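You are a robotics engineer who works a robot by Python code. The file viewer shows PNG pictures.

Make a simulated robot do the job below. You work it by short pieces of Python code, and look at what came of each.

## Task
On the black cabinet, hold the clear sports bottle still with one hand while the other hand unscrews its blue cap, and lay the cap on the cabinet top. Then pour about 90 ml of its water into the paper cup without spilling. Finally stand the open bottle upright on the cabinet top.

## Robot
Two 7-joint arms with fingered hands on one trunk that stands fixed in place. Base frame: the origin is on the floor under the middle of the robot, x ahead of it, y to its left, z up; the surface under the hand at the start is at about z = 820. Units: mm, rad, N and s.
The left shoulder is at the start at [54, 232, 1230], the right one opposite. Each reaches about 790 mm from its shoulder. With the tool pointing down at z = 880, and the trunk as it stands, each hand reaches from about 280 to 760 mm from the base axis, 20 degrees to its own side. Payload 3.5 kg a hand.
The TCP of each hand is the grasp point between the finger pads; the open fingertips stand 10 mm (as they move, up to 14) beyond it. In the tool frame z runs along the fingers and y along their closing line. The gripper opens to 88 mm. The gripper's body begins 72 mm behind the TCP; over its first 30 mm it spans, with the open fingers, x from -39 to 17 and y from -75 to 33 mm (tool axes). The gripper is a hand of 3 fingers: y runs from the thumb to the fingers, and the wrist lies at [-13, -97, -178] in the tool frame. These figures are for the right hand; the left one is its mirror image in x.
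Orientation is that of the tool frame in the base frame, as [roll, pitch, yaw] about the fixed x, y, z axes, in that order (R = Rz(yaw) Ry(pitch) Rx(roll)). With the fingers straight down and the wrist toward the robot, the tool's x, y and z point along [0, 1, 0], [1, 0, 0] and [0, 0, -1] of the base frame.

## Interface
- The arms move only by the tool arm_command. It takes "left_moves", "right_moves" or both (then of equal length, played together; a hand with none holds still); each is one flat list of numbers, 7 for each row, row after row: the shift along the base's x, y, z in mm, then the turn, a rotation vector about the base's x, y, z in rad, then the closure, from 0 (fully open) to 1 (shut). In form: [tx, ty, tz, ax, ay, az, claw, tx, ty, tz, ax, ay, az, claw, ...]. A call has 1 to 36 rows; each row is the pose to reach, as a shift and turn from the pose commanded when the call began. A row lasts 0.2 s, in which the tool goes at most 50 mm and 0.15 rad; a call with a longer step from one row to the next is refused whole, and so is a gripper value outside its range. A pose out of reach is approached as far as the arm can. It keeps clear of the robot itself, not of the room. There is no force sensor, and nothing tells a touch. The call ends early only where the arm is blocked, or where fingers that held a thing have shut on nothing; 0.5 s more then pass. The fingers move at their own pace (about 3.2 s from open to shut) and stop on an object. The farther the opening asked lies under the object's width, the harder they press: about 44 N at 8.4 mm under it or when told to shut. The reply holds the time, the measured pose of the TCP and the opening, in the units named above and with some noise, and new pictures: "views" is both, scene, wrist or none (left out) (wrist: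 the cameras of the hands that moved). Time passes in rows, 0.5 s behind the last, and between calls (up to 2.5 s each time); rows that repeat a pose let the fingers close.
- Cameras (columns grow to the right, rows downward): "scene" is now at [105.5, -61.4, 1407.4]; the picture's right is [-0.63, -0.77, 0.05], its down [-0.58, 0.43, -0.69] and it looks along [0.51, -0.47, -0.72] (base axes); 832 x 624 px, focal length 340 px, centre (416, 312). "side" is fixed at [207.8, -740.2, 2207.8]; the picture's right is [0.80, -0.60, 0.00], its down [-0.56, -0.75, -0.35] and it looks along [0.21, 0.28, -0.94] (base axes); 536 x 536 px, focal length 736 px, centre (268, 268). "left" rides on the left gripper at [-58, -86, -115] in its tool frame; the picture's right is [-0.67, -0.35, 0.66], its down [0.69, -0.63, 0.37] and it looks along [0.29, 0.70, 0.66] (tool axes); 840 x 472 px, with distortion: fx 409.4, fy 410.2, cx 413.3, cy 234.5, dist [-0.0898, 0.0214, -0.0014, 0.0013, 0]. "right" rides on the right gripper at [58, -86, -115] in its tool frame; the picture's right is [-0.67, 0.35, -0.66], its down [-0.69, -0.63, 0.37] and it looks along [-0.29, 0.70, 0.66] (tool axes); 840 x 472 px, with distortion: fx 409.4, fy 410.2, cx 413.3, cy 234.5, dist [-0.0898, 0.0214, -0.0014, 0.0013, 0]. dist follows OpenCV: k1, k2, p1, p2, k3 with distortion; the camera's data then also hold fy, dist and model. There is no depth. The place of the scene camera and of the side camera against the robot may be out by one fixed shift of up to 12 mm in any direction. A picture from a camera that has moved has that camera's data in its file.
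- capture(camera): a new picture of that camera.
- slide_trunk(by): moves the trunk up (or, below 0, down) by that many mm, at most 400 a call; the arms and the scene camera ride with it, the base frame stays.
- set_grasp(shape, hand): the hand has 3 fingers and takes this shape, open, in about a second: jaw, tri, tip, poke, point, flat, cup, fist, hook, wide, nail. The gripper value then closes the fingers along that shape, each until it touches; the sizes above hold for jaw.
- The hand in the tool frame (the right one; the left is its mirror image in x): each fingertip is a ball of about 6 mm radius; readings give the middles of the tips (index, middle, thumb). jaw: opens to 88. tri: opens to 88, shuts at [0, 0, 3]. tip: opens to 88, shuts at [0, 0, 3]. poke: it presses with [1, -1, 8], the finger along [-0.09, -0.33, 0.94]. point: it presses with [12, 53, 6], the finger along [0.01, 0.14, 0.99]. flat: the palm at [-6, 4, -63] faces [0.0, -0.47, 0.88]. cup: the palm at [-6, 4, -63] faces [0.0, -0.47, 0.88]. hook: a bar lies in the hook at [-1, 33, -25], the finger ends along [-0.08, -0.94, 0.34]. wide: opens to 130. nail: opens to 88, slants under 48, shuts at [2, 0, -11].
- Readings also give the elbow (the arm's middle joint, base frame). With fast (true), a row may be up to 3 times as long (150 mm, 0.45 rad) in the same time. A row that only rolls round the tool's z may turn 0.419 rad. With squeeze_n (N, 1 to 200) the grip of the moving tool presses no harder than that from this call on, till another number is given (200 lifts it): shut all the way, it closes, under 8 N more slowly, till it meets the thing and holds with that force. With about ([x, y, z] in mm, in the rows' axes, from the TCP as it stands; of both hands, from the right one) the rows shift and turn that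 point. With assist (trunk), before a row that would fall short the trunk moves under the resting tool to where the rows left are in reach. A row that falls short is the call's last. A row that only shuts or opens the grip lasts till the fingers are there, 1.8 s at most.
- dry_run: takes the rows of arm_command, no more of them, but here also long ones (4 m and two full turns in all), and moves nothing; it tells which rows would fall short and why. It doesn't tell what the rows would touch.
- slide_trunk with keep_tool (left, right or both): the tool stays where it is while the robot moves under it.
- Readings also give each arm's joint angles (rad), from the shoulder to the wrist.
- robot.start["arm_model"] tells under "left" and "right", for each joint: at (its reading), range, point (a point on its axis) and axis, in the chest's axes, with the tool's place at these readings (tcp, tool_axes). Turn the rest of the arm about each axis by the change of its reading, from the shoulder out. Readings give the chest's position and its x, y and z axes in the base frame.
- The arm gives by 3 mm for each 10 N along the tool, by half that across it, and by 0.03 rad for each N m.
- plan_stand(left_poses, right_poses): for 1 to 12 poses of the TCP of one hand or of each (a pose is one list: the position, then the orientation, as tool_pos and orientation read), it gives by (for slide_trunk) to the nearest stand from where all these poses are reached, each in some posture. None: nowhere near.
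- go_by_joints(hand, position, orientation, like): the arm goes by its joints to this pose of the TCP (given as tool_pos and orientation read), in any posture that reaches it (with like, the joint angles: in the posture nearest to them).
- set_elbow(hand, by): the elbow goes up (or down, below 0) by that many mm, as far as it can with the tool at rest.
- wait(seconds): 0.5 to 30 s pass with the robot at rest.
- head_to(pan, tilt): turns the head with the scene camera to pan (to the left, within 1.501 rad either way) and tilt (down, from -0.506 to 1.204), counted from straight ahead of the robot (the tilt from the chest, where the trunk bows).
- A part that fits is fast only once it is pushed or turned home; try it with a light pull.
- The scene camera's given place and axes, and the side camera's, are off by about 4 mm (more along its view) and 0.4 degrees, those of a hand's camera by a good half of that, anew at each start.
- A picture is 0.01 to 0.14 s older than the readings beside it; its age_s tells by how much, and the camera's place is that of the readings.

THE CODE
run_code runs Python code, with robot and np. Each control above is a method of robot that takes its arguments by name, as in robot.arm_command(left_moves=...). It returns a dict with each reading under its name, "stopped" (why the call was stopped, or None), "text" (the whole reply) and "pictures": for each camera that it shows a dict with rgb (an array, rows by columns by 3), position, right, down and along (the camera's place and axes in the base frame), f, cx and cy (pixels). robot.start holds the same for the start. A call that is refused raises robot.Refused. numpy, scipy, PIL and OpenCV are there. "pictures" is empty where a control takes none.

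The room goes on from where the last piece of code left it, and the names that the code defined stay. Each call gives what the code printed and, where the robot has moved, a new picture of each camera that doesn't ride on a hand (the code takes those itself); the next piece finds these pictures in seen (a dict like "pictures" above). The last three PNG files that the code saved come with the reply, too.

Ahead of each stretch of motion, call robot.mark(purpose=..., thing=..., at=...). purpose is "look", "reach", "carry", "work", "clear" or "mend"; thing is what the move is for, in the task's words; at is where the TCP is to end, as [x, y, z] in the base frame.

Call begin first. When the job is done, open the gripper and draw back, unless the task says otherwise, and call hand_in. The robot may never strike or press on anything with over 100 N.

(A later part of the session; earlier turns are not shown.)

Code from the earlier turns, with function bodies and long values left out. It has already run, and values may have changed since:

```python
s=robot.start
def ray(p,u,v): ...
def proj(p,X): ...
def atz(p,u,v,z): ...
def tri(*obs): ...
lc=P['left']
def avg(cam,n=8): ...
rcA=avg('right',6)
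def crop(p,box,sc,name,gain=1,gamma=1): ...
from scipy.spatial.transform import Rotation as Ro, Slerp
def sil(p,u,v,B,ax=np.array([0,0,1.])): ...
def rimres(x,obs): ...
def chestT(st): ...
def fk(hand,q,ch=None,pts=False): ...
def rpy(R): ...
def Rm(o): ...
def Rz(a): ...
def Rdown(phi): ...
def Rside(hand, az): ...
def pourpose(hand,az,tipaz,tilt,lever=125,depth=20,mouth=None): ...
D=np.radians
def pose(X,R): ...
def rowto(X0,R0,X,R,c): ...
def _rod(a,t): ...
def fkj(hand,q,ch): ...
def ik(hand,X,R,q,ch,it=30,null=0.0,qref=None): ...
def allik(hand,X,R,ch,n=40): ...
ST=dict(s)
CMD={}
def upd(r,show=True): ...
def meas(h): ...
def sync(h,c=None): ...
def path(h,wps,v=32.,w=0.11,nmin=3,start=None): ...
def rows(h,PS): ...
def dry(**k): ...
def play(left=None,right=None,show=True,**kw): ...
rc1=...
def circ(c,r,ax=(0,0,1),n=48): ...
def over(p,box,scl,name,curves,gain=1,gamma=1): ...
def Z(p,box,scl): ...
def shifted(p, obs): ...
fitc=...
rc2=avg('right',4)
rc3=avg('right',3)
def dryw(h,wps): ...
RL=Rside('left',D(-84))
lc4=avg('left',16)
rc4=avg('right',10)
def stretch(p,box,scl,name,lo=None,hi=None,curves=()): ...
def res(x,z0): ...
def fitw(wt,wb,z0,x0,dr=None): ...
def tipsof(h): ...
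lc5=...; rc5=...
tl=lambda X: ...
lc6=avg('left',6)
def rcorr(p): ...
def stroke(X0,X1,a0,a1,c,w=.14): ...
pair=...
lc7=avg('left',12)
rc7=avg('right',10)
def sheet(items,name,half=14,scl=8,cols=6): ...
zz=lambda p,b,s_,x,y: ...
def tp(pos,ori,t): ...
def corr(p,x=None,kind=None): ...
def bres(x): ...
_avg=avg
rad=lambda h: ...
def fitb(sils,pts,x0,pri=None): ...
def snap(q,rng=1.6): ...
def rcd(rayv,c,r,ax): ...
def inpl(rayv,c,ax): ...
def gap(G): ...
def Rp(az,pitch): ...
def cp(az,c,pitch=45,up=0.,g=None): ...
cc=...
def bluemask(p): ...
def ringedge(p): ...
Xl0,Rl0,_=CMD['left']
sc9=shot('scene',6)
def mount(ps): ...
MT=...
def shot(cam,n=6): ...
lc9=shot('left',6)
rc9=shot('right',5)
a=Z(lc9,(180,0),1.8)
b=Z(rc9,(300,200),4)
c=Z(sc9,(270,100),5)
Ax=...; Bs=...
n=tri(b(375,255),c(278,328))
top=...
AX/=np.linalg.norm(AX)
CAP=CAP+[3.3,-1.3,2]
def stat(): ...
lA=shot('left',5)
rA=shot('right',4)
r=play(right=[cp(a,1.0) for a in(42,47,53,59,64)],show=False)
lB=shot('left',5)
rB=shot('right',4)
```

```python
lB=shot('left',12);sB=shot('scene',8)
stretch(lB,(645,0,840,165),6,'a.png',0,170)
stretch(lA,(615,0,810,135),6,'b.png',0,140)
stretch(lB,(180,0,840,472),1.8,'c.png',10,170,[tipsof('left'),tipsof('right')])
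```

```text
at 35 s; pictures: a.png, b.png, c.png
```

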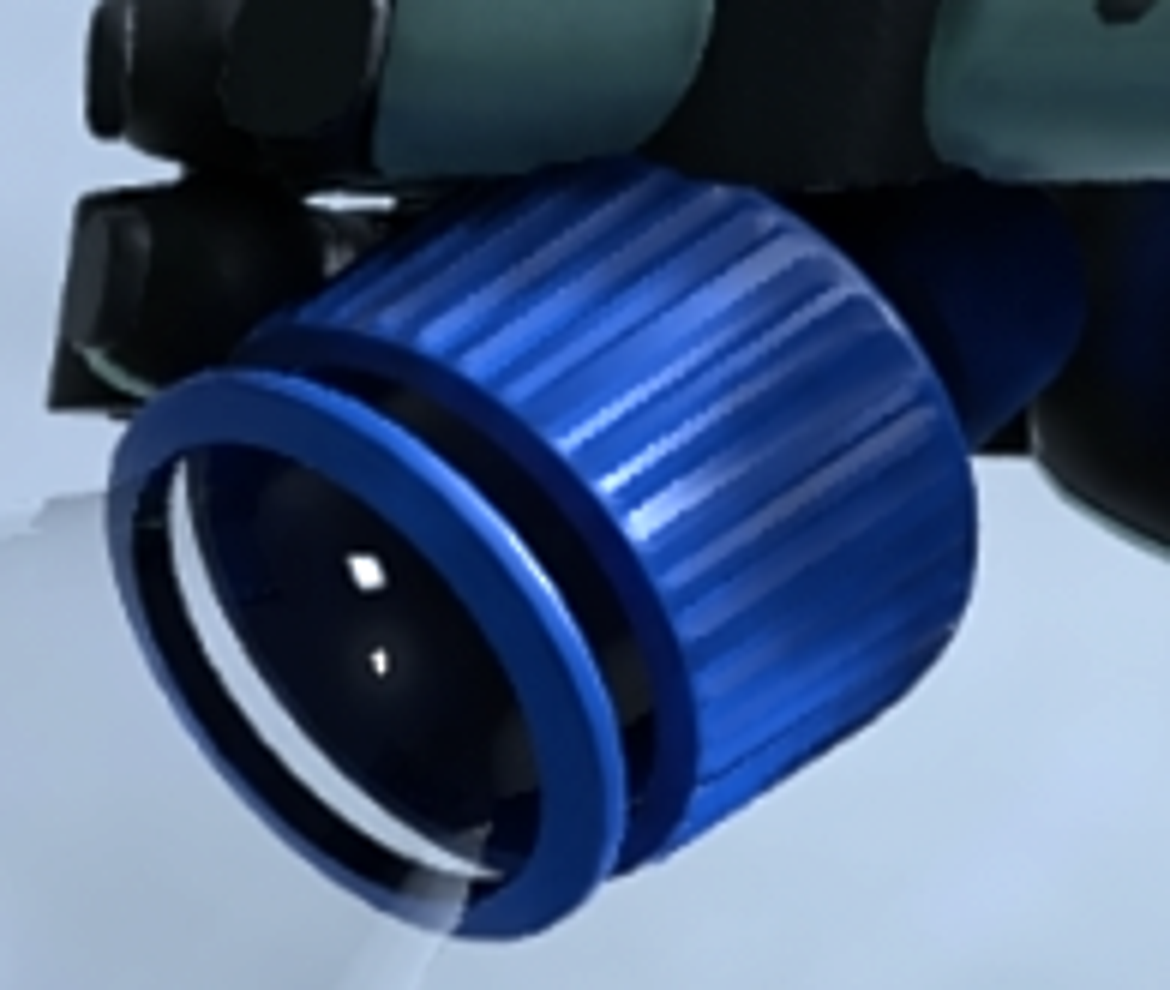

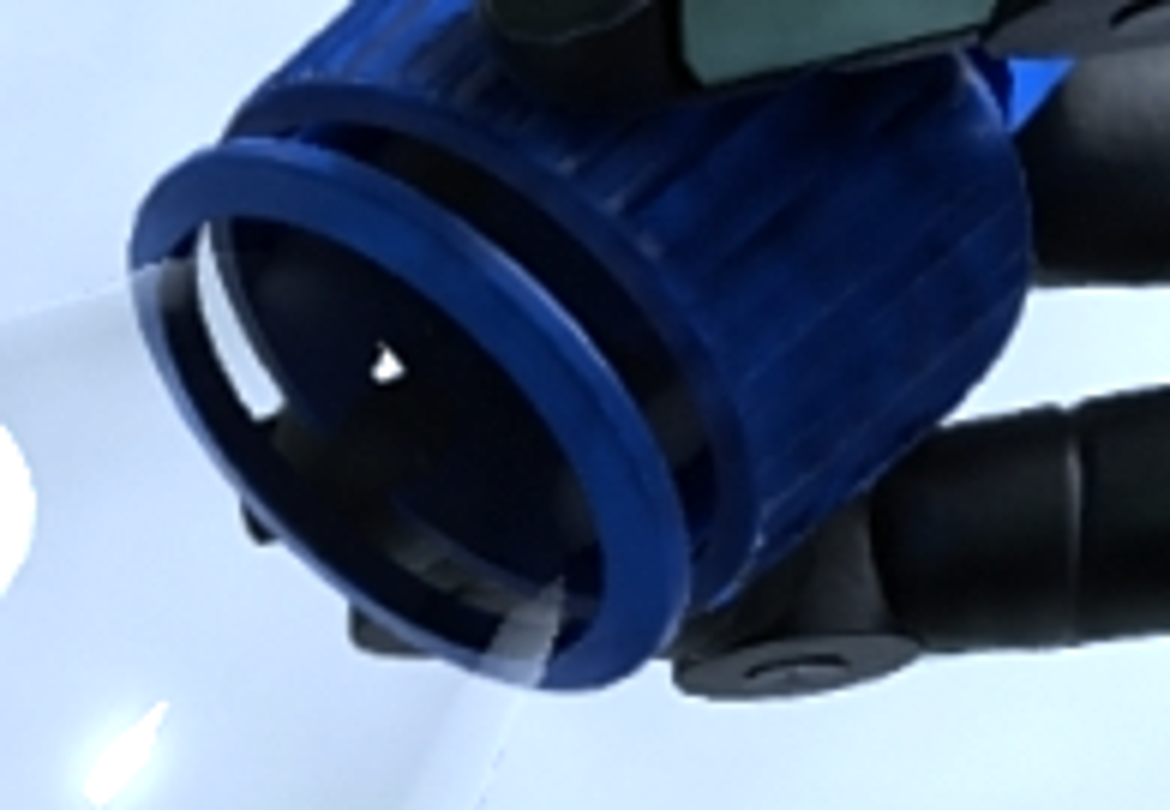

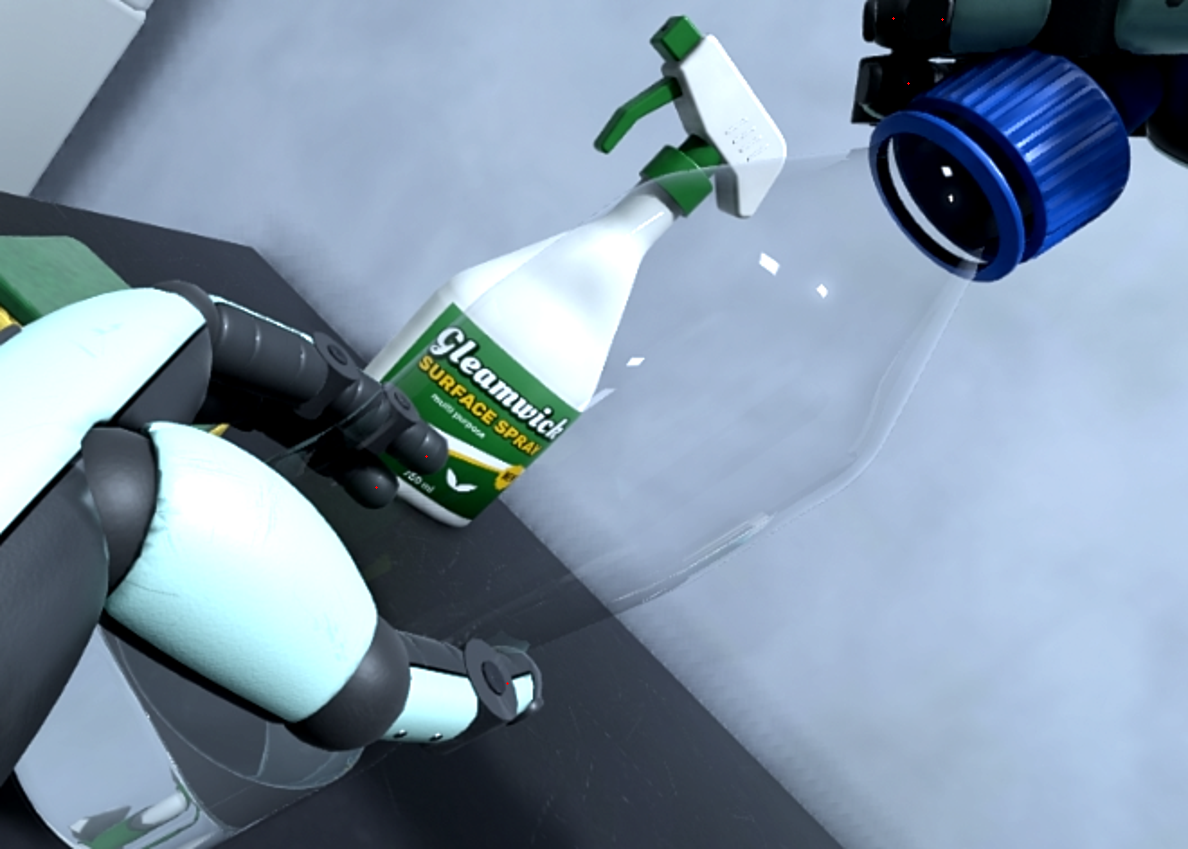

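```python
ch=chestT(ST)
a=Z(lB,(180,0),1.8)
for az in(50,65,80,100,120,140):
    R=Rp(az,10);print(az,'wrist',(CAP+R@[-13,-97,-178]).round())
    for o in allik('right',CAP,R,ch,20):
        if o[1][1]<-300: print('    ',o[0],o[1].round())
print(ST['right_joint angles'],ST['right_elbow'])
C0=np.array([534,-243,1035.])
for a0 in(50,60,70):
    print(a0,dryw('right',[(C0-50*Rp(a0,10)[:,2],Rp(a0,10),.3),(C0,Rp(a0,10),.3)]+[(C0,Rp(a,10),.3) for a in range(70,170,10)])[:300])
```

```text
50 wrist [ 344. -329. 1053.]
     [ 0.28  1.05  0.02  2.34  0.63 -0.92  2.47] [ 134. -497.  948.]
     [ 0.83  1.73 -0.87  2.37  0.01 -0.82 -2.72] [ 154. -529. 1146.]
     [ 1.81  1.76 -1.97  2.38 -0.17 -0.89 -2.45] [ 168. -515. 1192.]
     [ 0.79  1.72 -0.82  2.37  2.73  0.82 -0.02] [ 153. -529. 1143.]
     [ 1.35  1.77 -1.45  2.38  2.6   0.86  0.13] [ 162. -522. 1173.]
     [ 1.96  1.75 -2.13  2.37  2.47  0.9   0.26] [ 171. -512. 1200.]
65 wrist [ 370. -375. 1053.]
     [ 0.26  1.44 -0.11  2.17  0.63 -0.31  2.42] [ 126. -534. 1053.]
     [ 0.59  1.74 -0.63  2.19 -0.52 -0.32 -2.52] [ 140. -532. 1142.]
     [ 1.73  1.81 -1.89  2.21 -0.83 -0.47 -2.09] [ 155. -519. 1189.]
     [ 0.41  0.49  0.39  2.18 -2.48  1.29 -2.29] [ 171. -381.  846.]
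     [ 0.25  1.11  0.09  2.17 -2.3   0.6  -1.6 ] [ 128. -507.  964.]
     [ 0.61  1.74 -0.64  2.19  2.45  0.32  0.48] [ 140. -532. 1143.]
     [ 1.28  1.81 -1.4   2.22  2.17  0.42  0.73] [ 150. -524. 1175.]
     [-0.64  2.18  0.41  2.11  1.94  0.64  1.06] [ 167. -489. 1231.]
80 wrist [ 406. -413. 1053.]
     [ 0.34  1.39 -0.13  1.96  2.33 -0.36  0.71] [ 140. -530. 1043.]
     [ 1.27  1.77 -1.38  2.01 -2.07 -0.39 -0.95] [ 161. -523. 1168.]
     [ 1.68  1.76 -1.85  2.01 -1.94 -0.46 -1.03] [ 167. -517. 1186.]
     [ 0.49  0.55  0.43  1.97 -2.15  1.4  -2.61] [ 192. -393.  863.]
     [ 0.33  1.35 -0.09  1.96 -1.11  0.4  -2.54] [ 140. -528. 1031.]
     [ 0.66  1.69 -0.66  1.99  0.47  0.27  2.41] [ 150. -531. 1130.]
     [ 1.35  1.77 -1.48  2.01  0.89  0.4   1.97] [ 162. -522. 1172.]
     [ 1.84  1.75 -2.03  2.    0.99  0.49  1.84] [ 170. -514. 1193.]
     [-0.75  2.23  0.47  1.88  1.18  0.72  1.72] [ 183. -482. 1229.]
100 wrist [ 468. -447. 1053.]
     [ 0.82  0.32  0.71  1.66  2.2  -2.23  1.43] [ 279. -317.  883.]
     [ 0.55  1.    0.05  1.64  2.48 -1.21  0.81] [ 198. -479.  957.]
     [ 1.73  1.61 -1.91  1.68 -2.36 -0.94 -0.39] [ 212. -502. 1182.]
     [ 0.58  0.79  0.24  1.65 -1.67  1.46 -2.97] [ 215. -440.  916.]
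     [ 0.92  1.55 -0.87  1.67 -0.18  0.85  2.68] [ 192. -520. 1110.]
     [ 1.59  1.62 -1.74  1.68  0.22  0.92  2.32] [ 208. -506. 1171.]
     [-0.94  2.42  0.54  1.52  0.63  1.21  1.98] [ 231. -453. 1224.]
120 wrist [ 537. -457. 1053.]
     [ 0.83  0.73  0.21  1.28  2.66 -2.01  1.05] [ 277. -410.  943.]
     [ 1.71  1.38 -1.91  1.3  -2.32 -1.51 -0.08] [ 271. -471. 1167.]
     [ 1.02  1.28 -0.76  1.29 -0.69  1.48  2.64] [ 250. -489. 1065.]
     [ 1.48  1.4  -1.54  1.3  -0.23  1.46  2.33] [ 261. -483. 1138.]
     [ 1.72  1.38 -1.93  1.3  -0.05  1.51  2.18] [ 271. -470. 1169.]
140 wrist [ 606. -443. 1053.]
     [ 1.63  1.1  -1.8   0.84 -2.13 -2.17  0.31] [ 330. -419. 1131.]
     [ 1.23  1.   -0.74  0.83 -1.23  2.22  2.26] [ 320. -425. 1053.]
     [ 1.49  1.1  -1.44  0.84 -0.71  2.14  2.07] [ 324. -427. 1107.]
     [ 1.67  1.09 -1.88  0.84 -0.46  2.18  1.9 ] [ 332. -416. 1136.]
[1.192, 1.752, -0.908, 2.206, 1.316, -0.756, 2.098] [163.6, -524.6, 1174.1]
50 right hand would fall short: row 12 (row 12: joint 6 at its end (1 is at the shoulder); short by 2.0 mm and 0.105 rad; the last pose is in reach with the trunk moved by -150.0 mm; with assist the robot looks for a place from which the rows are in reach)
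60 right hand would fall short: row 12 (row 12: joint 6 at its end (1 is at the shoulder); short by 2.0 mm and 0.105 rad; the last pose is in reach with the trunk moved by -150.0 mm; with assist the robot looks for a place from which the rows are in reach)
70 right hand would fall short: row 12 (row 12: joint 6 at its end (1 is at the shoulder); short by 2.0 mm and 0.105 rad; the last pose is in reach with the trunk moved by -150.0 mm; with assist the robot looks for a place from which the rows are in reach)
at 35 s; pictures: scene, side
```

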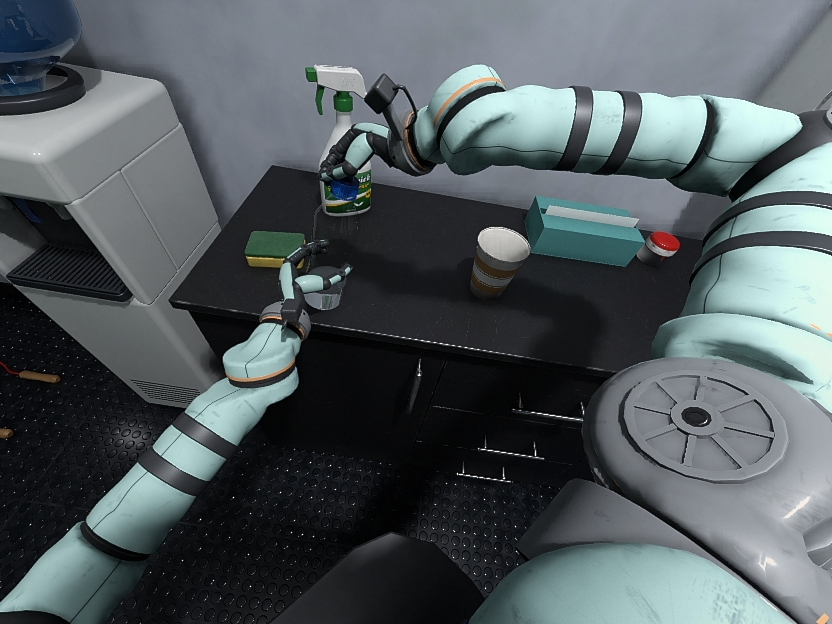

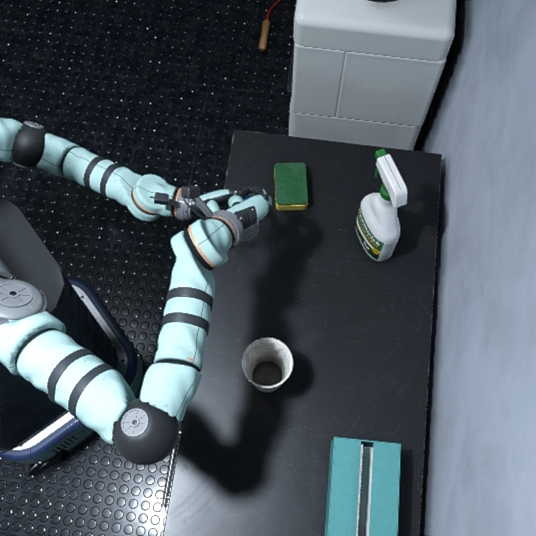

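```python
X0,R0,_=CMD['right']
wr=[(X0+[1,3,22],R0,0.8),(np.array([532,-290,1092.]),Rp(72,30),0.33)]
PR=path('right',wr,v=12);print(len(PR))
if dry(right=PR):
    robot.mark(purpose='mend',thing='blue cap',at=[532,-290,1092])
    r=play(right=PR)
    lC=shot('left',8);rC=shot('right',6);sC=shot('scene',8)
    stretch(lC,(180,0,840,472),1.8,'a.png',10,170,[tipsof('left'),tipsof('right')])
    stretch(rC,(0,100,660,472),1.8,'b.png',10,150,[tipsof('left'),tipsof('right')])
    stretch(sC,(270,100,380,320),5,'c.png',10,150)
```

```text
12
DRY every row is in reach
clock: 38.8
left_tool_pos: [528.0, -255.6, 907.4]
left_orientation: [1.61, 1.553, 0.136]
left_width: 46.6
left_shape: jaw
left_fingertips: [[-4.9, 33.8, 4.4], [9.3, 34.3, 1.1], [-2.0, -25.6, 2.5]]
left_joint angles: [0.949, -0.024, -0.908, 1.286, -0.557, -0.405, 2.869]
left_elbow: [283.7, 169.6, 883.7]
right_tool_pos: [532.0, -291.4, 1092.6]
right_orientation: [-3.14, -1.048, 1.256]
right_width: 58.2
right_shape: jaw
right_fingertips: [[5.7, 35.2, 3.7], [-9.6, 34.8, 4.3], [-0.7, -35.3, 2.7]]
right_joint angles: [1.131, 1.916, -0.909, 2.056, 2.107, -0.335, 1.155]
right_elbow: [123.6, -522.1, 1202.3]
right joints allow a turn about the tool's z of: [1.745, 0.0]
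trunk travel left (down, up): [-182.0, 273.0]
chest position: [32.7, -1.7, 1103.5]
chest axes: [[0.9803, 0.0003, -0.1978], [0.0, 1.0, 0.0014], [0.1978, -0.0014, 0.9802]]
head pan, tilt: [-0.689, 0.737]
right err [ 0.  -1.4  0.6] [0.001, 0.001, 0.001] None
at 39 s; pictures: scene, side, a.png, b.png, c.png
```

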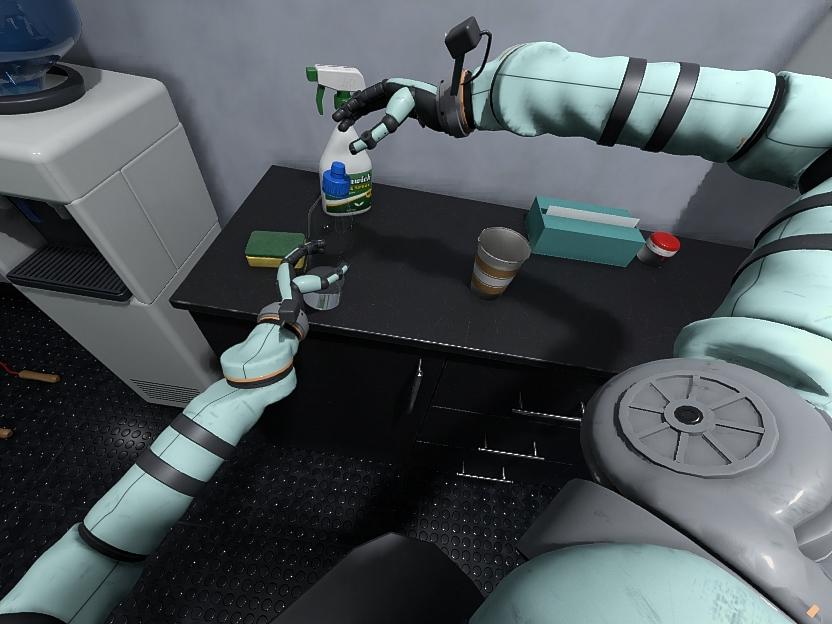

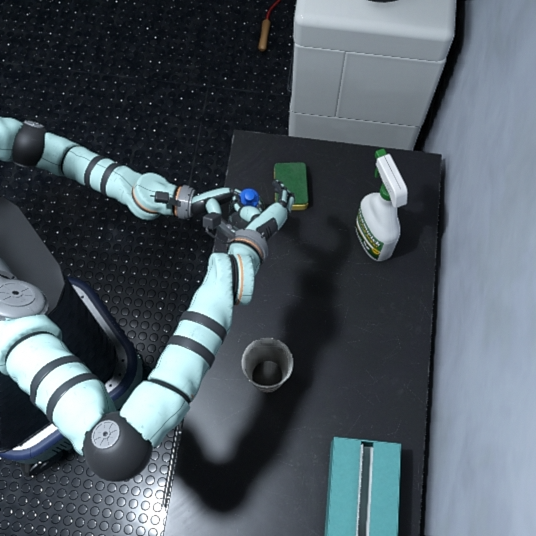

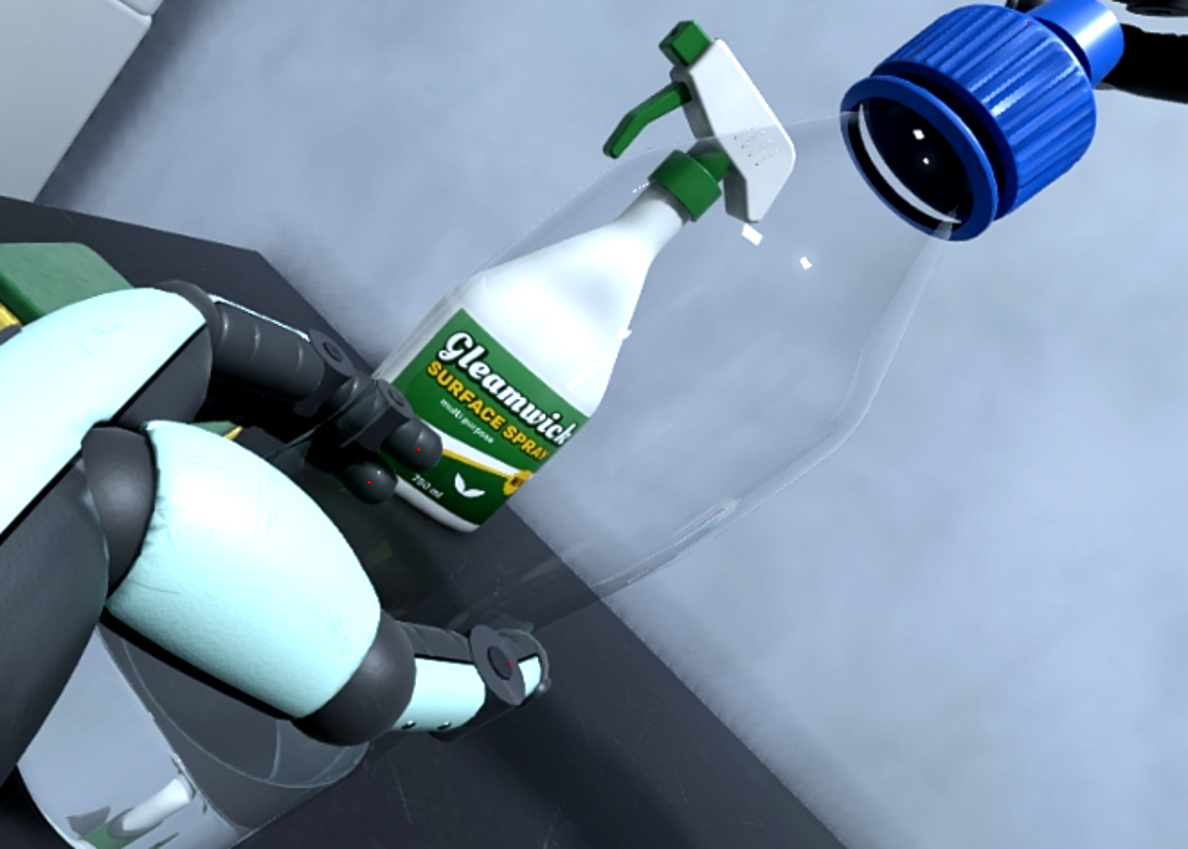

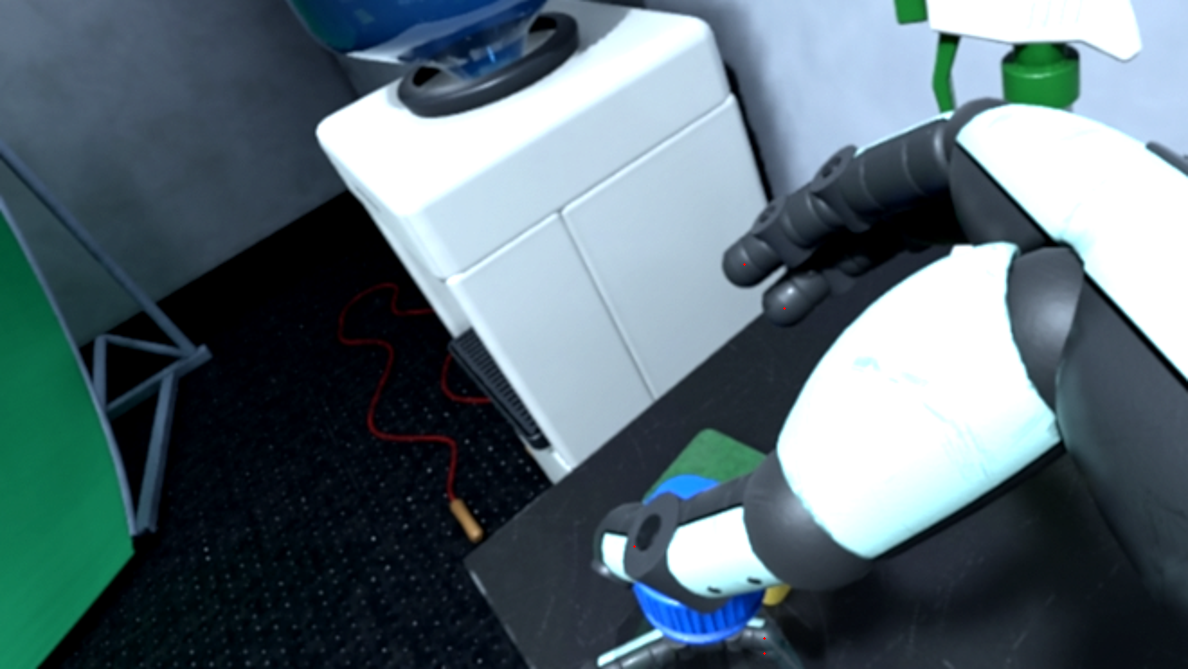

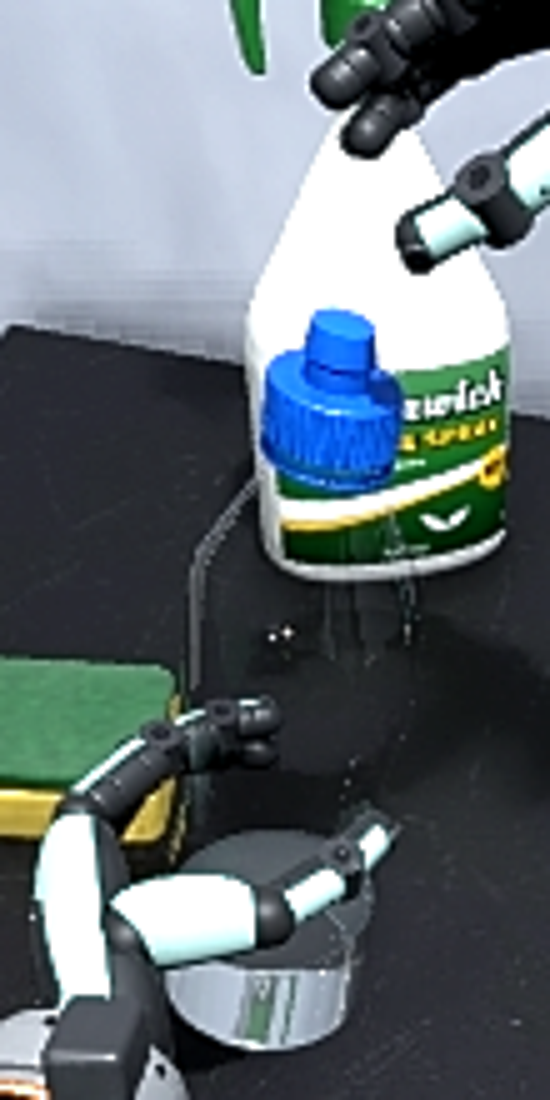

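```python
a=Z(lC,(180,0),1.8);b=Z(rC,(0,100),1.8);c=Z(sC,(270,100),5)
Bs,Ax=fitb([a(*q) for q in[(800,120),(610,172),(530,235),(460,287),(372,372),(942,255),(848,440),(740,515),(610,594),(340,775),(240,840)]]+[c(*q) for q in[(192,570),(178,855),(422,640),(375,890),(350,1000),(168,970)]],
  [(a(919,157),200.5),(c(341,325),237.5),(c(329,455),200.5)],[535,-235,825,0,-.1,1])
print(Bs+86*Ax,Bs+213*Ax)
print(fitc([c(*q) for q in[(168,970),(185,1012),(225,1042),(275,1051),(325,1035),(350,1000)]],824))
RL2=Rside('left',D(-88))
for az in(-84,-90):
  R=Rside('left',D(az));print(az,dryw('left',[(np.array([532,-238,960.]),R,.1)]))
  for o in allik('left',[532,-238,960.],R,chestT(ST),14): print('  ',o[0],o[1].round())
```

```text
base [ 537.68 -234.13  825.26] axis [-0.058, -0.15, 0.987] tilt 9.3 rms 0.84
[ 532.65 -247.07  910.14] [ 525.22 -266.18 1035.47]
(array([ 536.65, -234.33,   31.96]), np.float64(1.73))
-84 every row is in reach
   [ 1.61  0.28 -1.64  1.48 -0.26 -0.97 -2.37] [ 387.  197. 1053.]
   [ 2.05  0.11 -2.17  1.47  0.   -1.23 -1.7 ] [ 371.  120. 1157.]
   [ 1.11  0.15 -1.04  1.48  2.53  0.62 -0.46] [327. 205. 920.]
-90 every row is in reach
   [ 1.59  0.31 -1.61  1.45 -0.43 -0.78 -2.34] [ 388.  208. 1049.]
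   [ 2.03  0.15 -2.18  1.44 -0.2  -1.13 -1.64] [ 376.  132. 1154.]
   [ 0.75 -0.26 -0.44  1.42 -2.77  0.52 -2.12] [228. 126. 858.]
   [ 1.24  0.24 -1.18  1.45  2.49  0.53 -0.15] [353. 219. 957.]
at 39 s; pictures: scene, side
```

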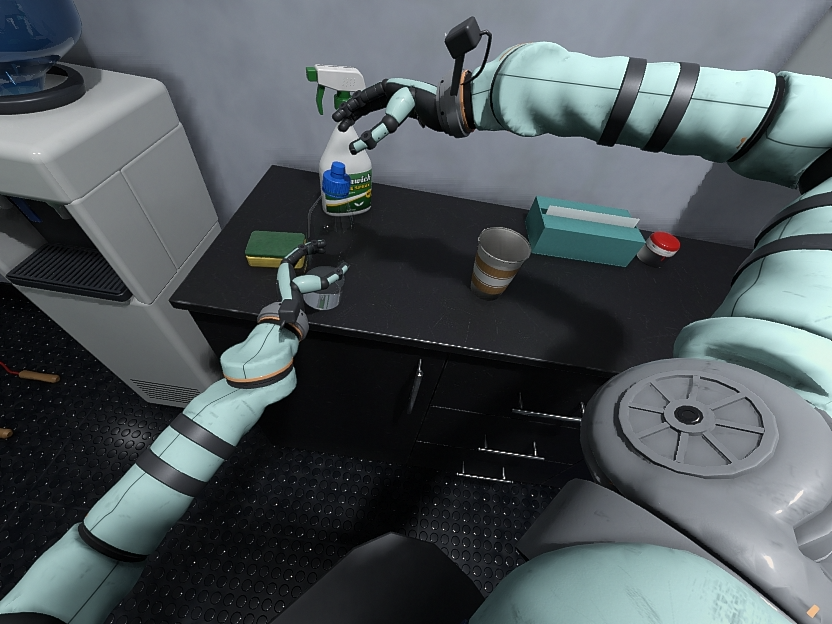

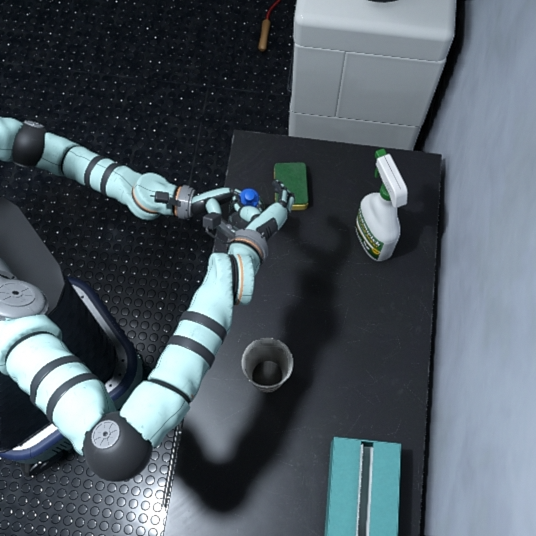

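```python
sync('left',1.0);X0,R0,_=CMD['left']
Wc=Bs+86*Ax;Rc=Ro.from_rotvec(np.cross(Ax,[0,0,1])).as_matrix()
B2=np.array([535.,-256]);W1=np.array([*B2,906.]);X1=W1+Rc@(X0-Wc);R1=Rc@R0
P1=path('left',[((X0+X1)/2+[0,0,5],Ro.from_rotvec(np.cross(Ax,[0,0,1])*.6).as_matrix()@R0,1),(X1,R1,1)],v=5)
X2=np.array([*B2,961])-RL@[0,-2,-3]
P2=path('left',[(X1*.5+X2*.5+RL@[0,0,-4],Slerp([0,1],Ro.from_matrix([R1,RL]))(.5).as_matrix(),0),(X2,RL,0)],v=14,start=(X1,R1,0))
PL=P1+[(X1,R1,0.)]+P2;print(len(PL),X1,X2)
if dry(left=PL):
    robot.mark(purpose='mend',thing='clear sports bottle',at=X2.round().tolist())
    r=play(left=PL)
    lC=shot('left',8);sC=shot('scene',8);dC=shot('side',6)
    stretch(lC,(180,0,840,472),1.8,'a.png',10,170,[tipsof('left'),tipsof('right')])
    stretch(dC,(205,170,295,260),10,'b.png',10,150,[tipsof('left'),tipsof('right')])
    stretch(sC,(270,100,380,320),5,'c.png',10,150)
```

```text
13 [ 530.23 -264.83  904.85] [ 537.3  -258.77  961.  ]
DRY every row is in reach
clock: 43.5
left_tool_pos: [537.0, -261.8, 957.3]
left_orientation: [-1.976, 1.561, 2.841]
left_width: 82.6
left_shape: jaw
left_fingertips: [[-6.0, 48.7, 2.8], [8.9, 49.9, 3.0], [-0.2, -50.3, 1.5]]
left_joint angles: [1.058, 0.002, -0.895, 1.365, -0.244, -0.545, 2.738]
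left_elbow: [307.9, 170.8, 904.1]
right_tool_pos: [531.3, -291.0, 1090.2]
right_orientation: [-3.137, -1.048, 1.253]
right_width: 58.2
right_shape: jaw
right_fingertips: [[5.7, 35.2, 3.7], [-9.6, 34.8, 4.3], [-0.7, -35.3, 2.7]]
right_joint angles: [1.133, 1.918, -0.908, 2.058, 2.105, -0.337, 1.161]
right_elbow: [122.8, -521.6, 1200.3]
left joints allow a turn about the tool's z of: [0.175, -1.571]
trunk travel left (down, up): [-182.0, 273.0]
chest position: [32.7, -2.6, 1102.2]
chest axes: [[0.9799, 0.0004, -0.1993], [0.0, 1.0, 0.002], [0.1993, -0.0019, 0.9799]]
head pan, tilt: [-0.689, 0.737]
left err [-0.3  -3.03 -3.7 ] [0.003, 0.009, -0.0] None
at 44 s; pictures: scene, side, a.png, b.png, c.png
```

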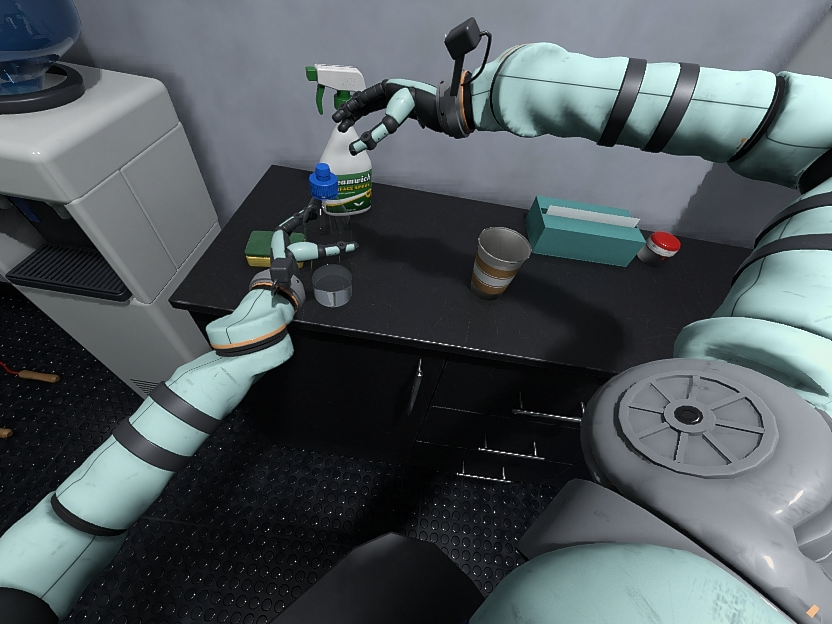

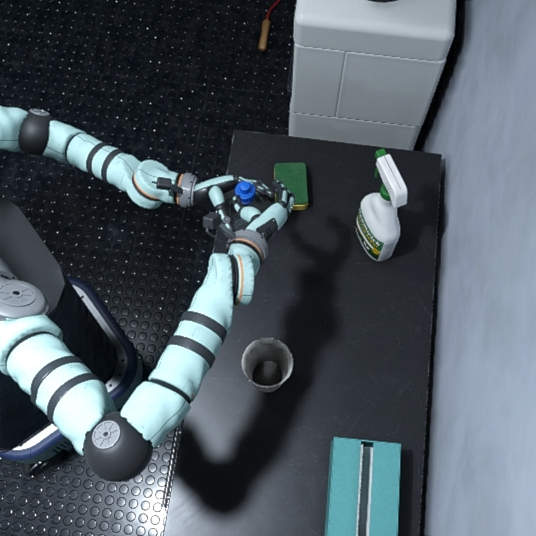

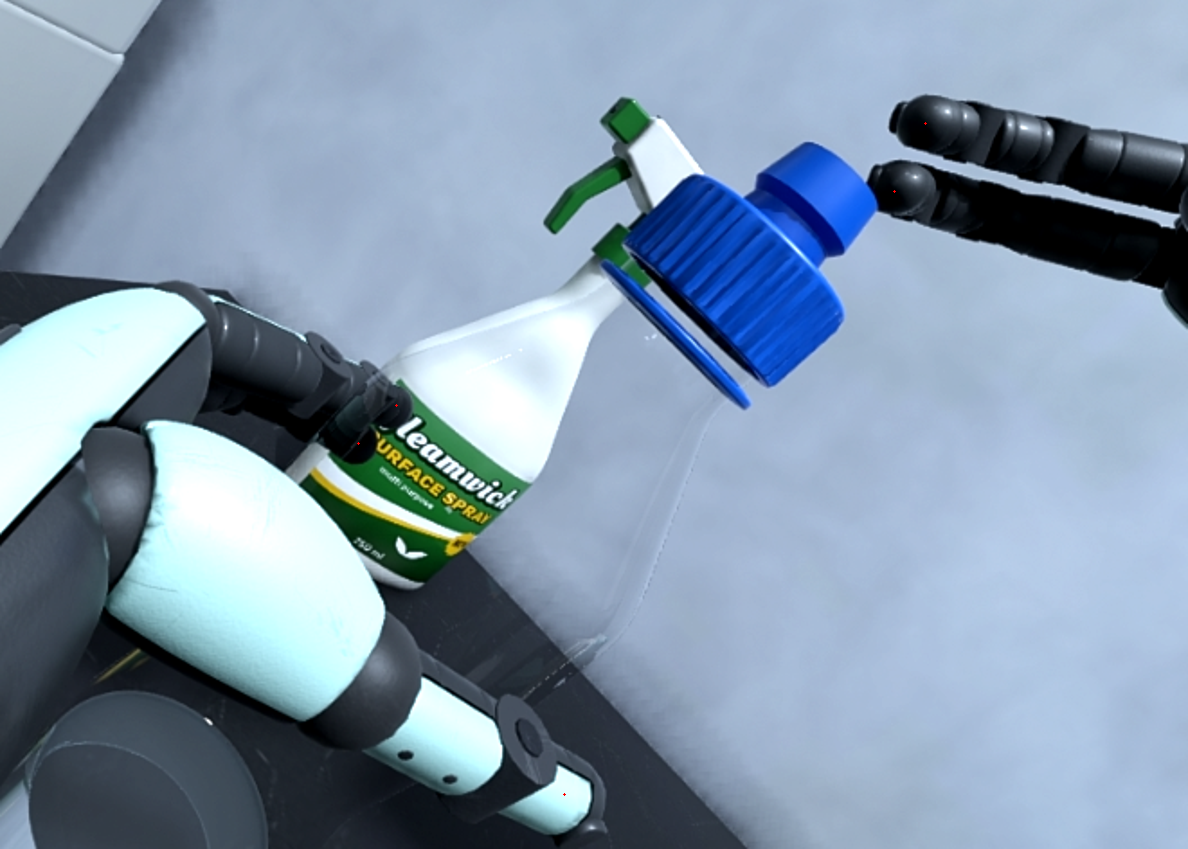

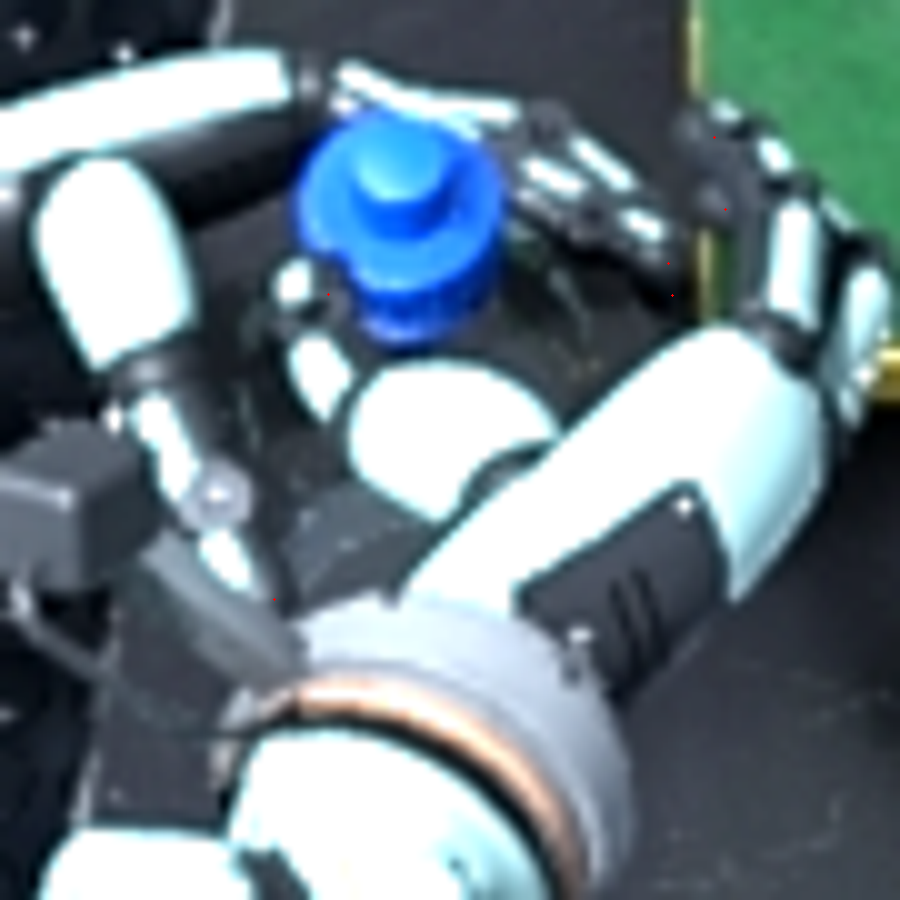

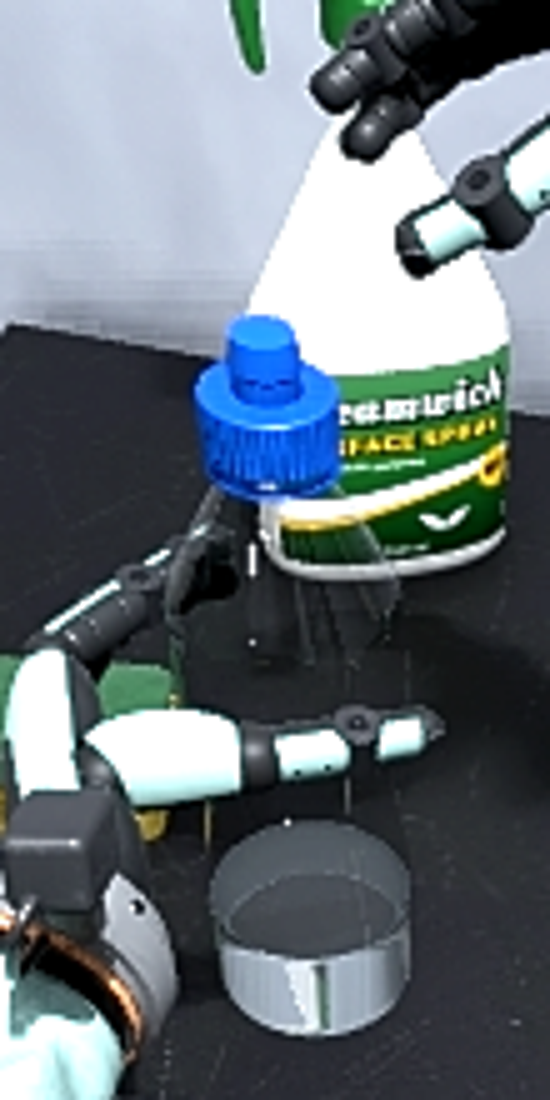

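```python
a=Z(lC,(180,0),1.8);b=Z(dC,(205,170),10);c=Z(sC,(270,100),5)
Bs,Ax=fitb([a(*q) for q in[(718,402),(660,555),(622,635),(545,692),(365,375),(100,677),(20,768)]]+[c(*q) for q in[(163,600),(206,810),(400,600),(410,700),(412,890),(410,960),(220,980)]],
  [(a(675,334),200.5),(c(261,331),237.5),(b(402,160),237.5)],[535,-255,822,0,0,1])
print(Bs+140*Ax,Bs+213*Ax,tri(c(261,331),b(402,160),a(843,173)))
Xl,Rl=meas('left');print(Rl.T@(Bs+137*Ax-Xl))
stretch(lC,(495,65,685,240),6,'a.png',0,170)
```

```text
base [ 529.91 -250.84  820.59] axis [0.007, -0.004, 1.0] tilt 0.5 rms 0.84
[ 530.88 -251.42  960.59] [ 531.39 -251.72 1033.58] (array([ 531.53, -252.06, 1057.21]), [np.float64(0.6644641592910348), np.float64(0.556440813428179), np.float64(0.5870492553601943)])
[ -0.2   -5.02 -10.98]
at 44 s; pictures: a.png
```

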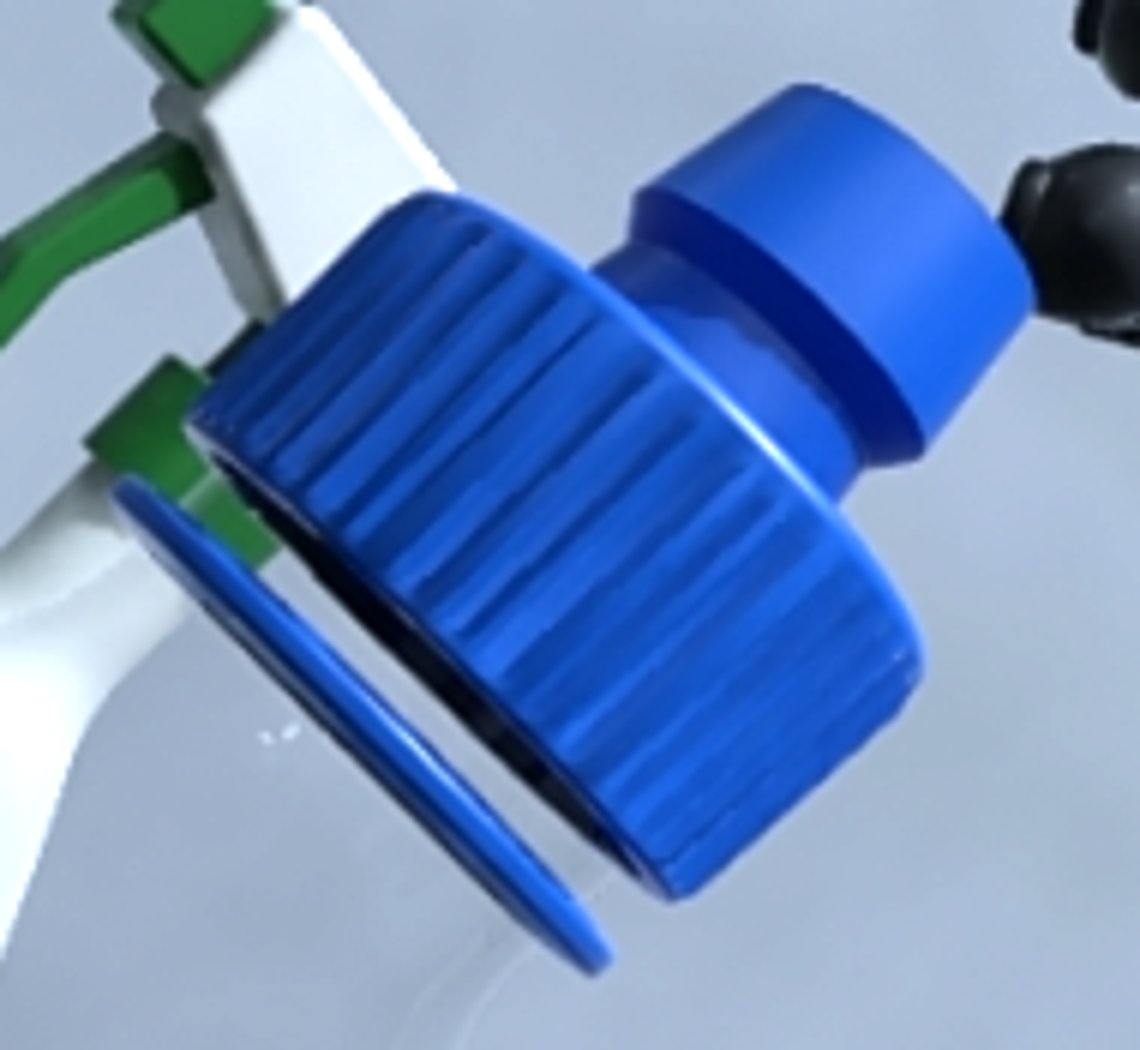

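```python
X0=CMD['left'][0];Xn=X0+RL@[0,-4,-6]+[0,0,4]
robot.mark(purpose='reach',thing='clear sports bottle',at=Xn.round().tolist())
r=play(left=[((X0+Xn)/2,RL,.05),(Xn,RL,.1),(Xn,RL,1.0),(Xn-[0,0,1.5],RL,1.0),(Xn-[0,0,3.5],RL,1.0)],squeeze_n=32,show=False);stat()
lD=shot('left',8);sD=shot('scene',6);dD=shot('side',6)
stretch(lD,(180,0,840,472),1.8,'a.png',10,170,[tipsof('left'),tipsof('right')])
stretch(sD,(270,100,380,320),5,'c.png',10,150)
ch=chestT(ST);q0=np.array(ST['right_joint angles'])
XP=np.array([531,-252,1098.]);RP=Rp(38,8)
q1,e,PP=ik('right',XP,RP,[1.2,1.65,-1.3,2.43,2.65,1.2,0],ch,60);print(q1,e,PP[3])
for t in np.linspace(0,1,9):
    x,R,_,PP=fkj('right',q0+(q1-q0)*t,ch);print(x.round(),(np.array(ST['right_fingertips'])@R.T+x)[:,2].round(),PP[5].round())
```

```text
left err [ 0.5  -2.47 -1.7 ] [-0.001, 0.007, -0.002] None
46.4 None R [531.0, -290.8, 1090.6] 58.2 [[5.7, 35.2, 3.7], [-9.6, 34.8, 4.3], [-0.7, -35.3, 2.7]] 
    L [533.2, -255.7, 959.8] 71.3 [[-4.9, 34.4, 5.6], [8.7, 33.5, 2.8], [-2.3, -37.6, 4.6]]
[ 1.47  1.75 -1.31  2.5   2.86  1.25 -0.21] 0.021328596236929478 [ 172.73 -517.12 1181.02]
[ 533. -289. 1089.] [1092. 1079. 1087.] [ 388. -411. 1171.]
[ 530. -257. 1110.] [1117. 1102. 1106.] [ 384. -394. 1161.]
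[ 529. -236. 1131.] [1140. 1125. 1125.] [ 380. -377. 1152.]
[ 530. -225. 1147.] [1158. 1143. 1140.] [ 374. -361. 1144.]
[ 532. -221. 1157.] [1168. 1153. 1149.] [ 367. -344. 1136.]
[ 536. -224. 1157.] [1169. 1153. 1151.] [ 359. -328. 1129.]
[ 538. -231. 1148.] [1158. 1143. 1143.] [ 349. -313. 1123.]
[ 537. -241. 1129.] [1137. 1121. 1126.] [ 339. -298. 1118.]
[ 531. -251. 1101.] [1107. 1091. 1099.] [ 327. -284. 1114.]
at 46 s; pictures: scene, side, a.png, c.png
```

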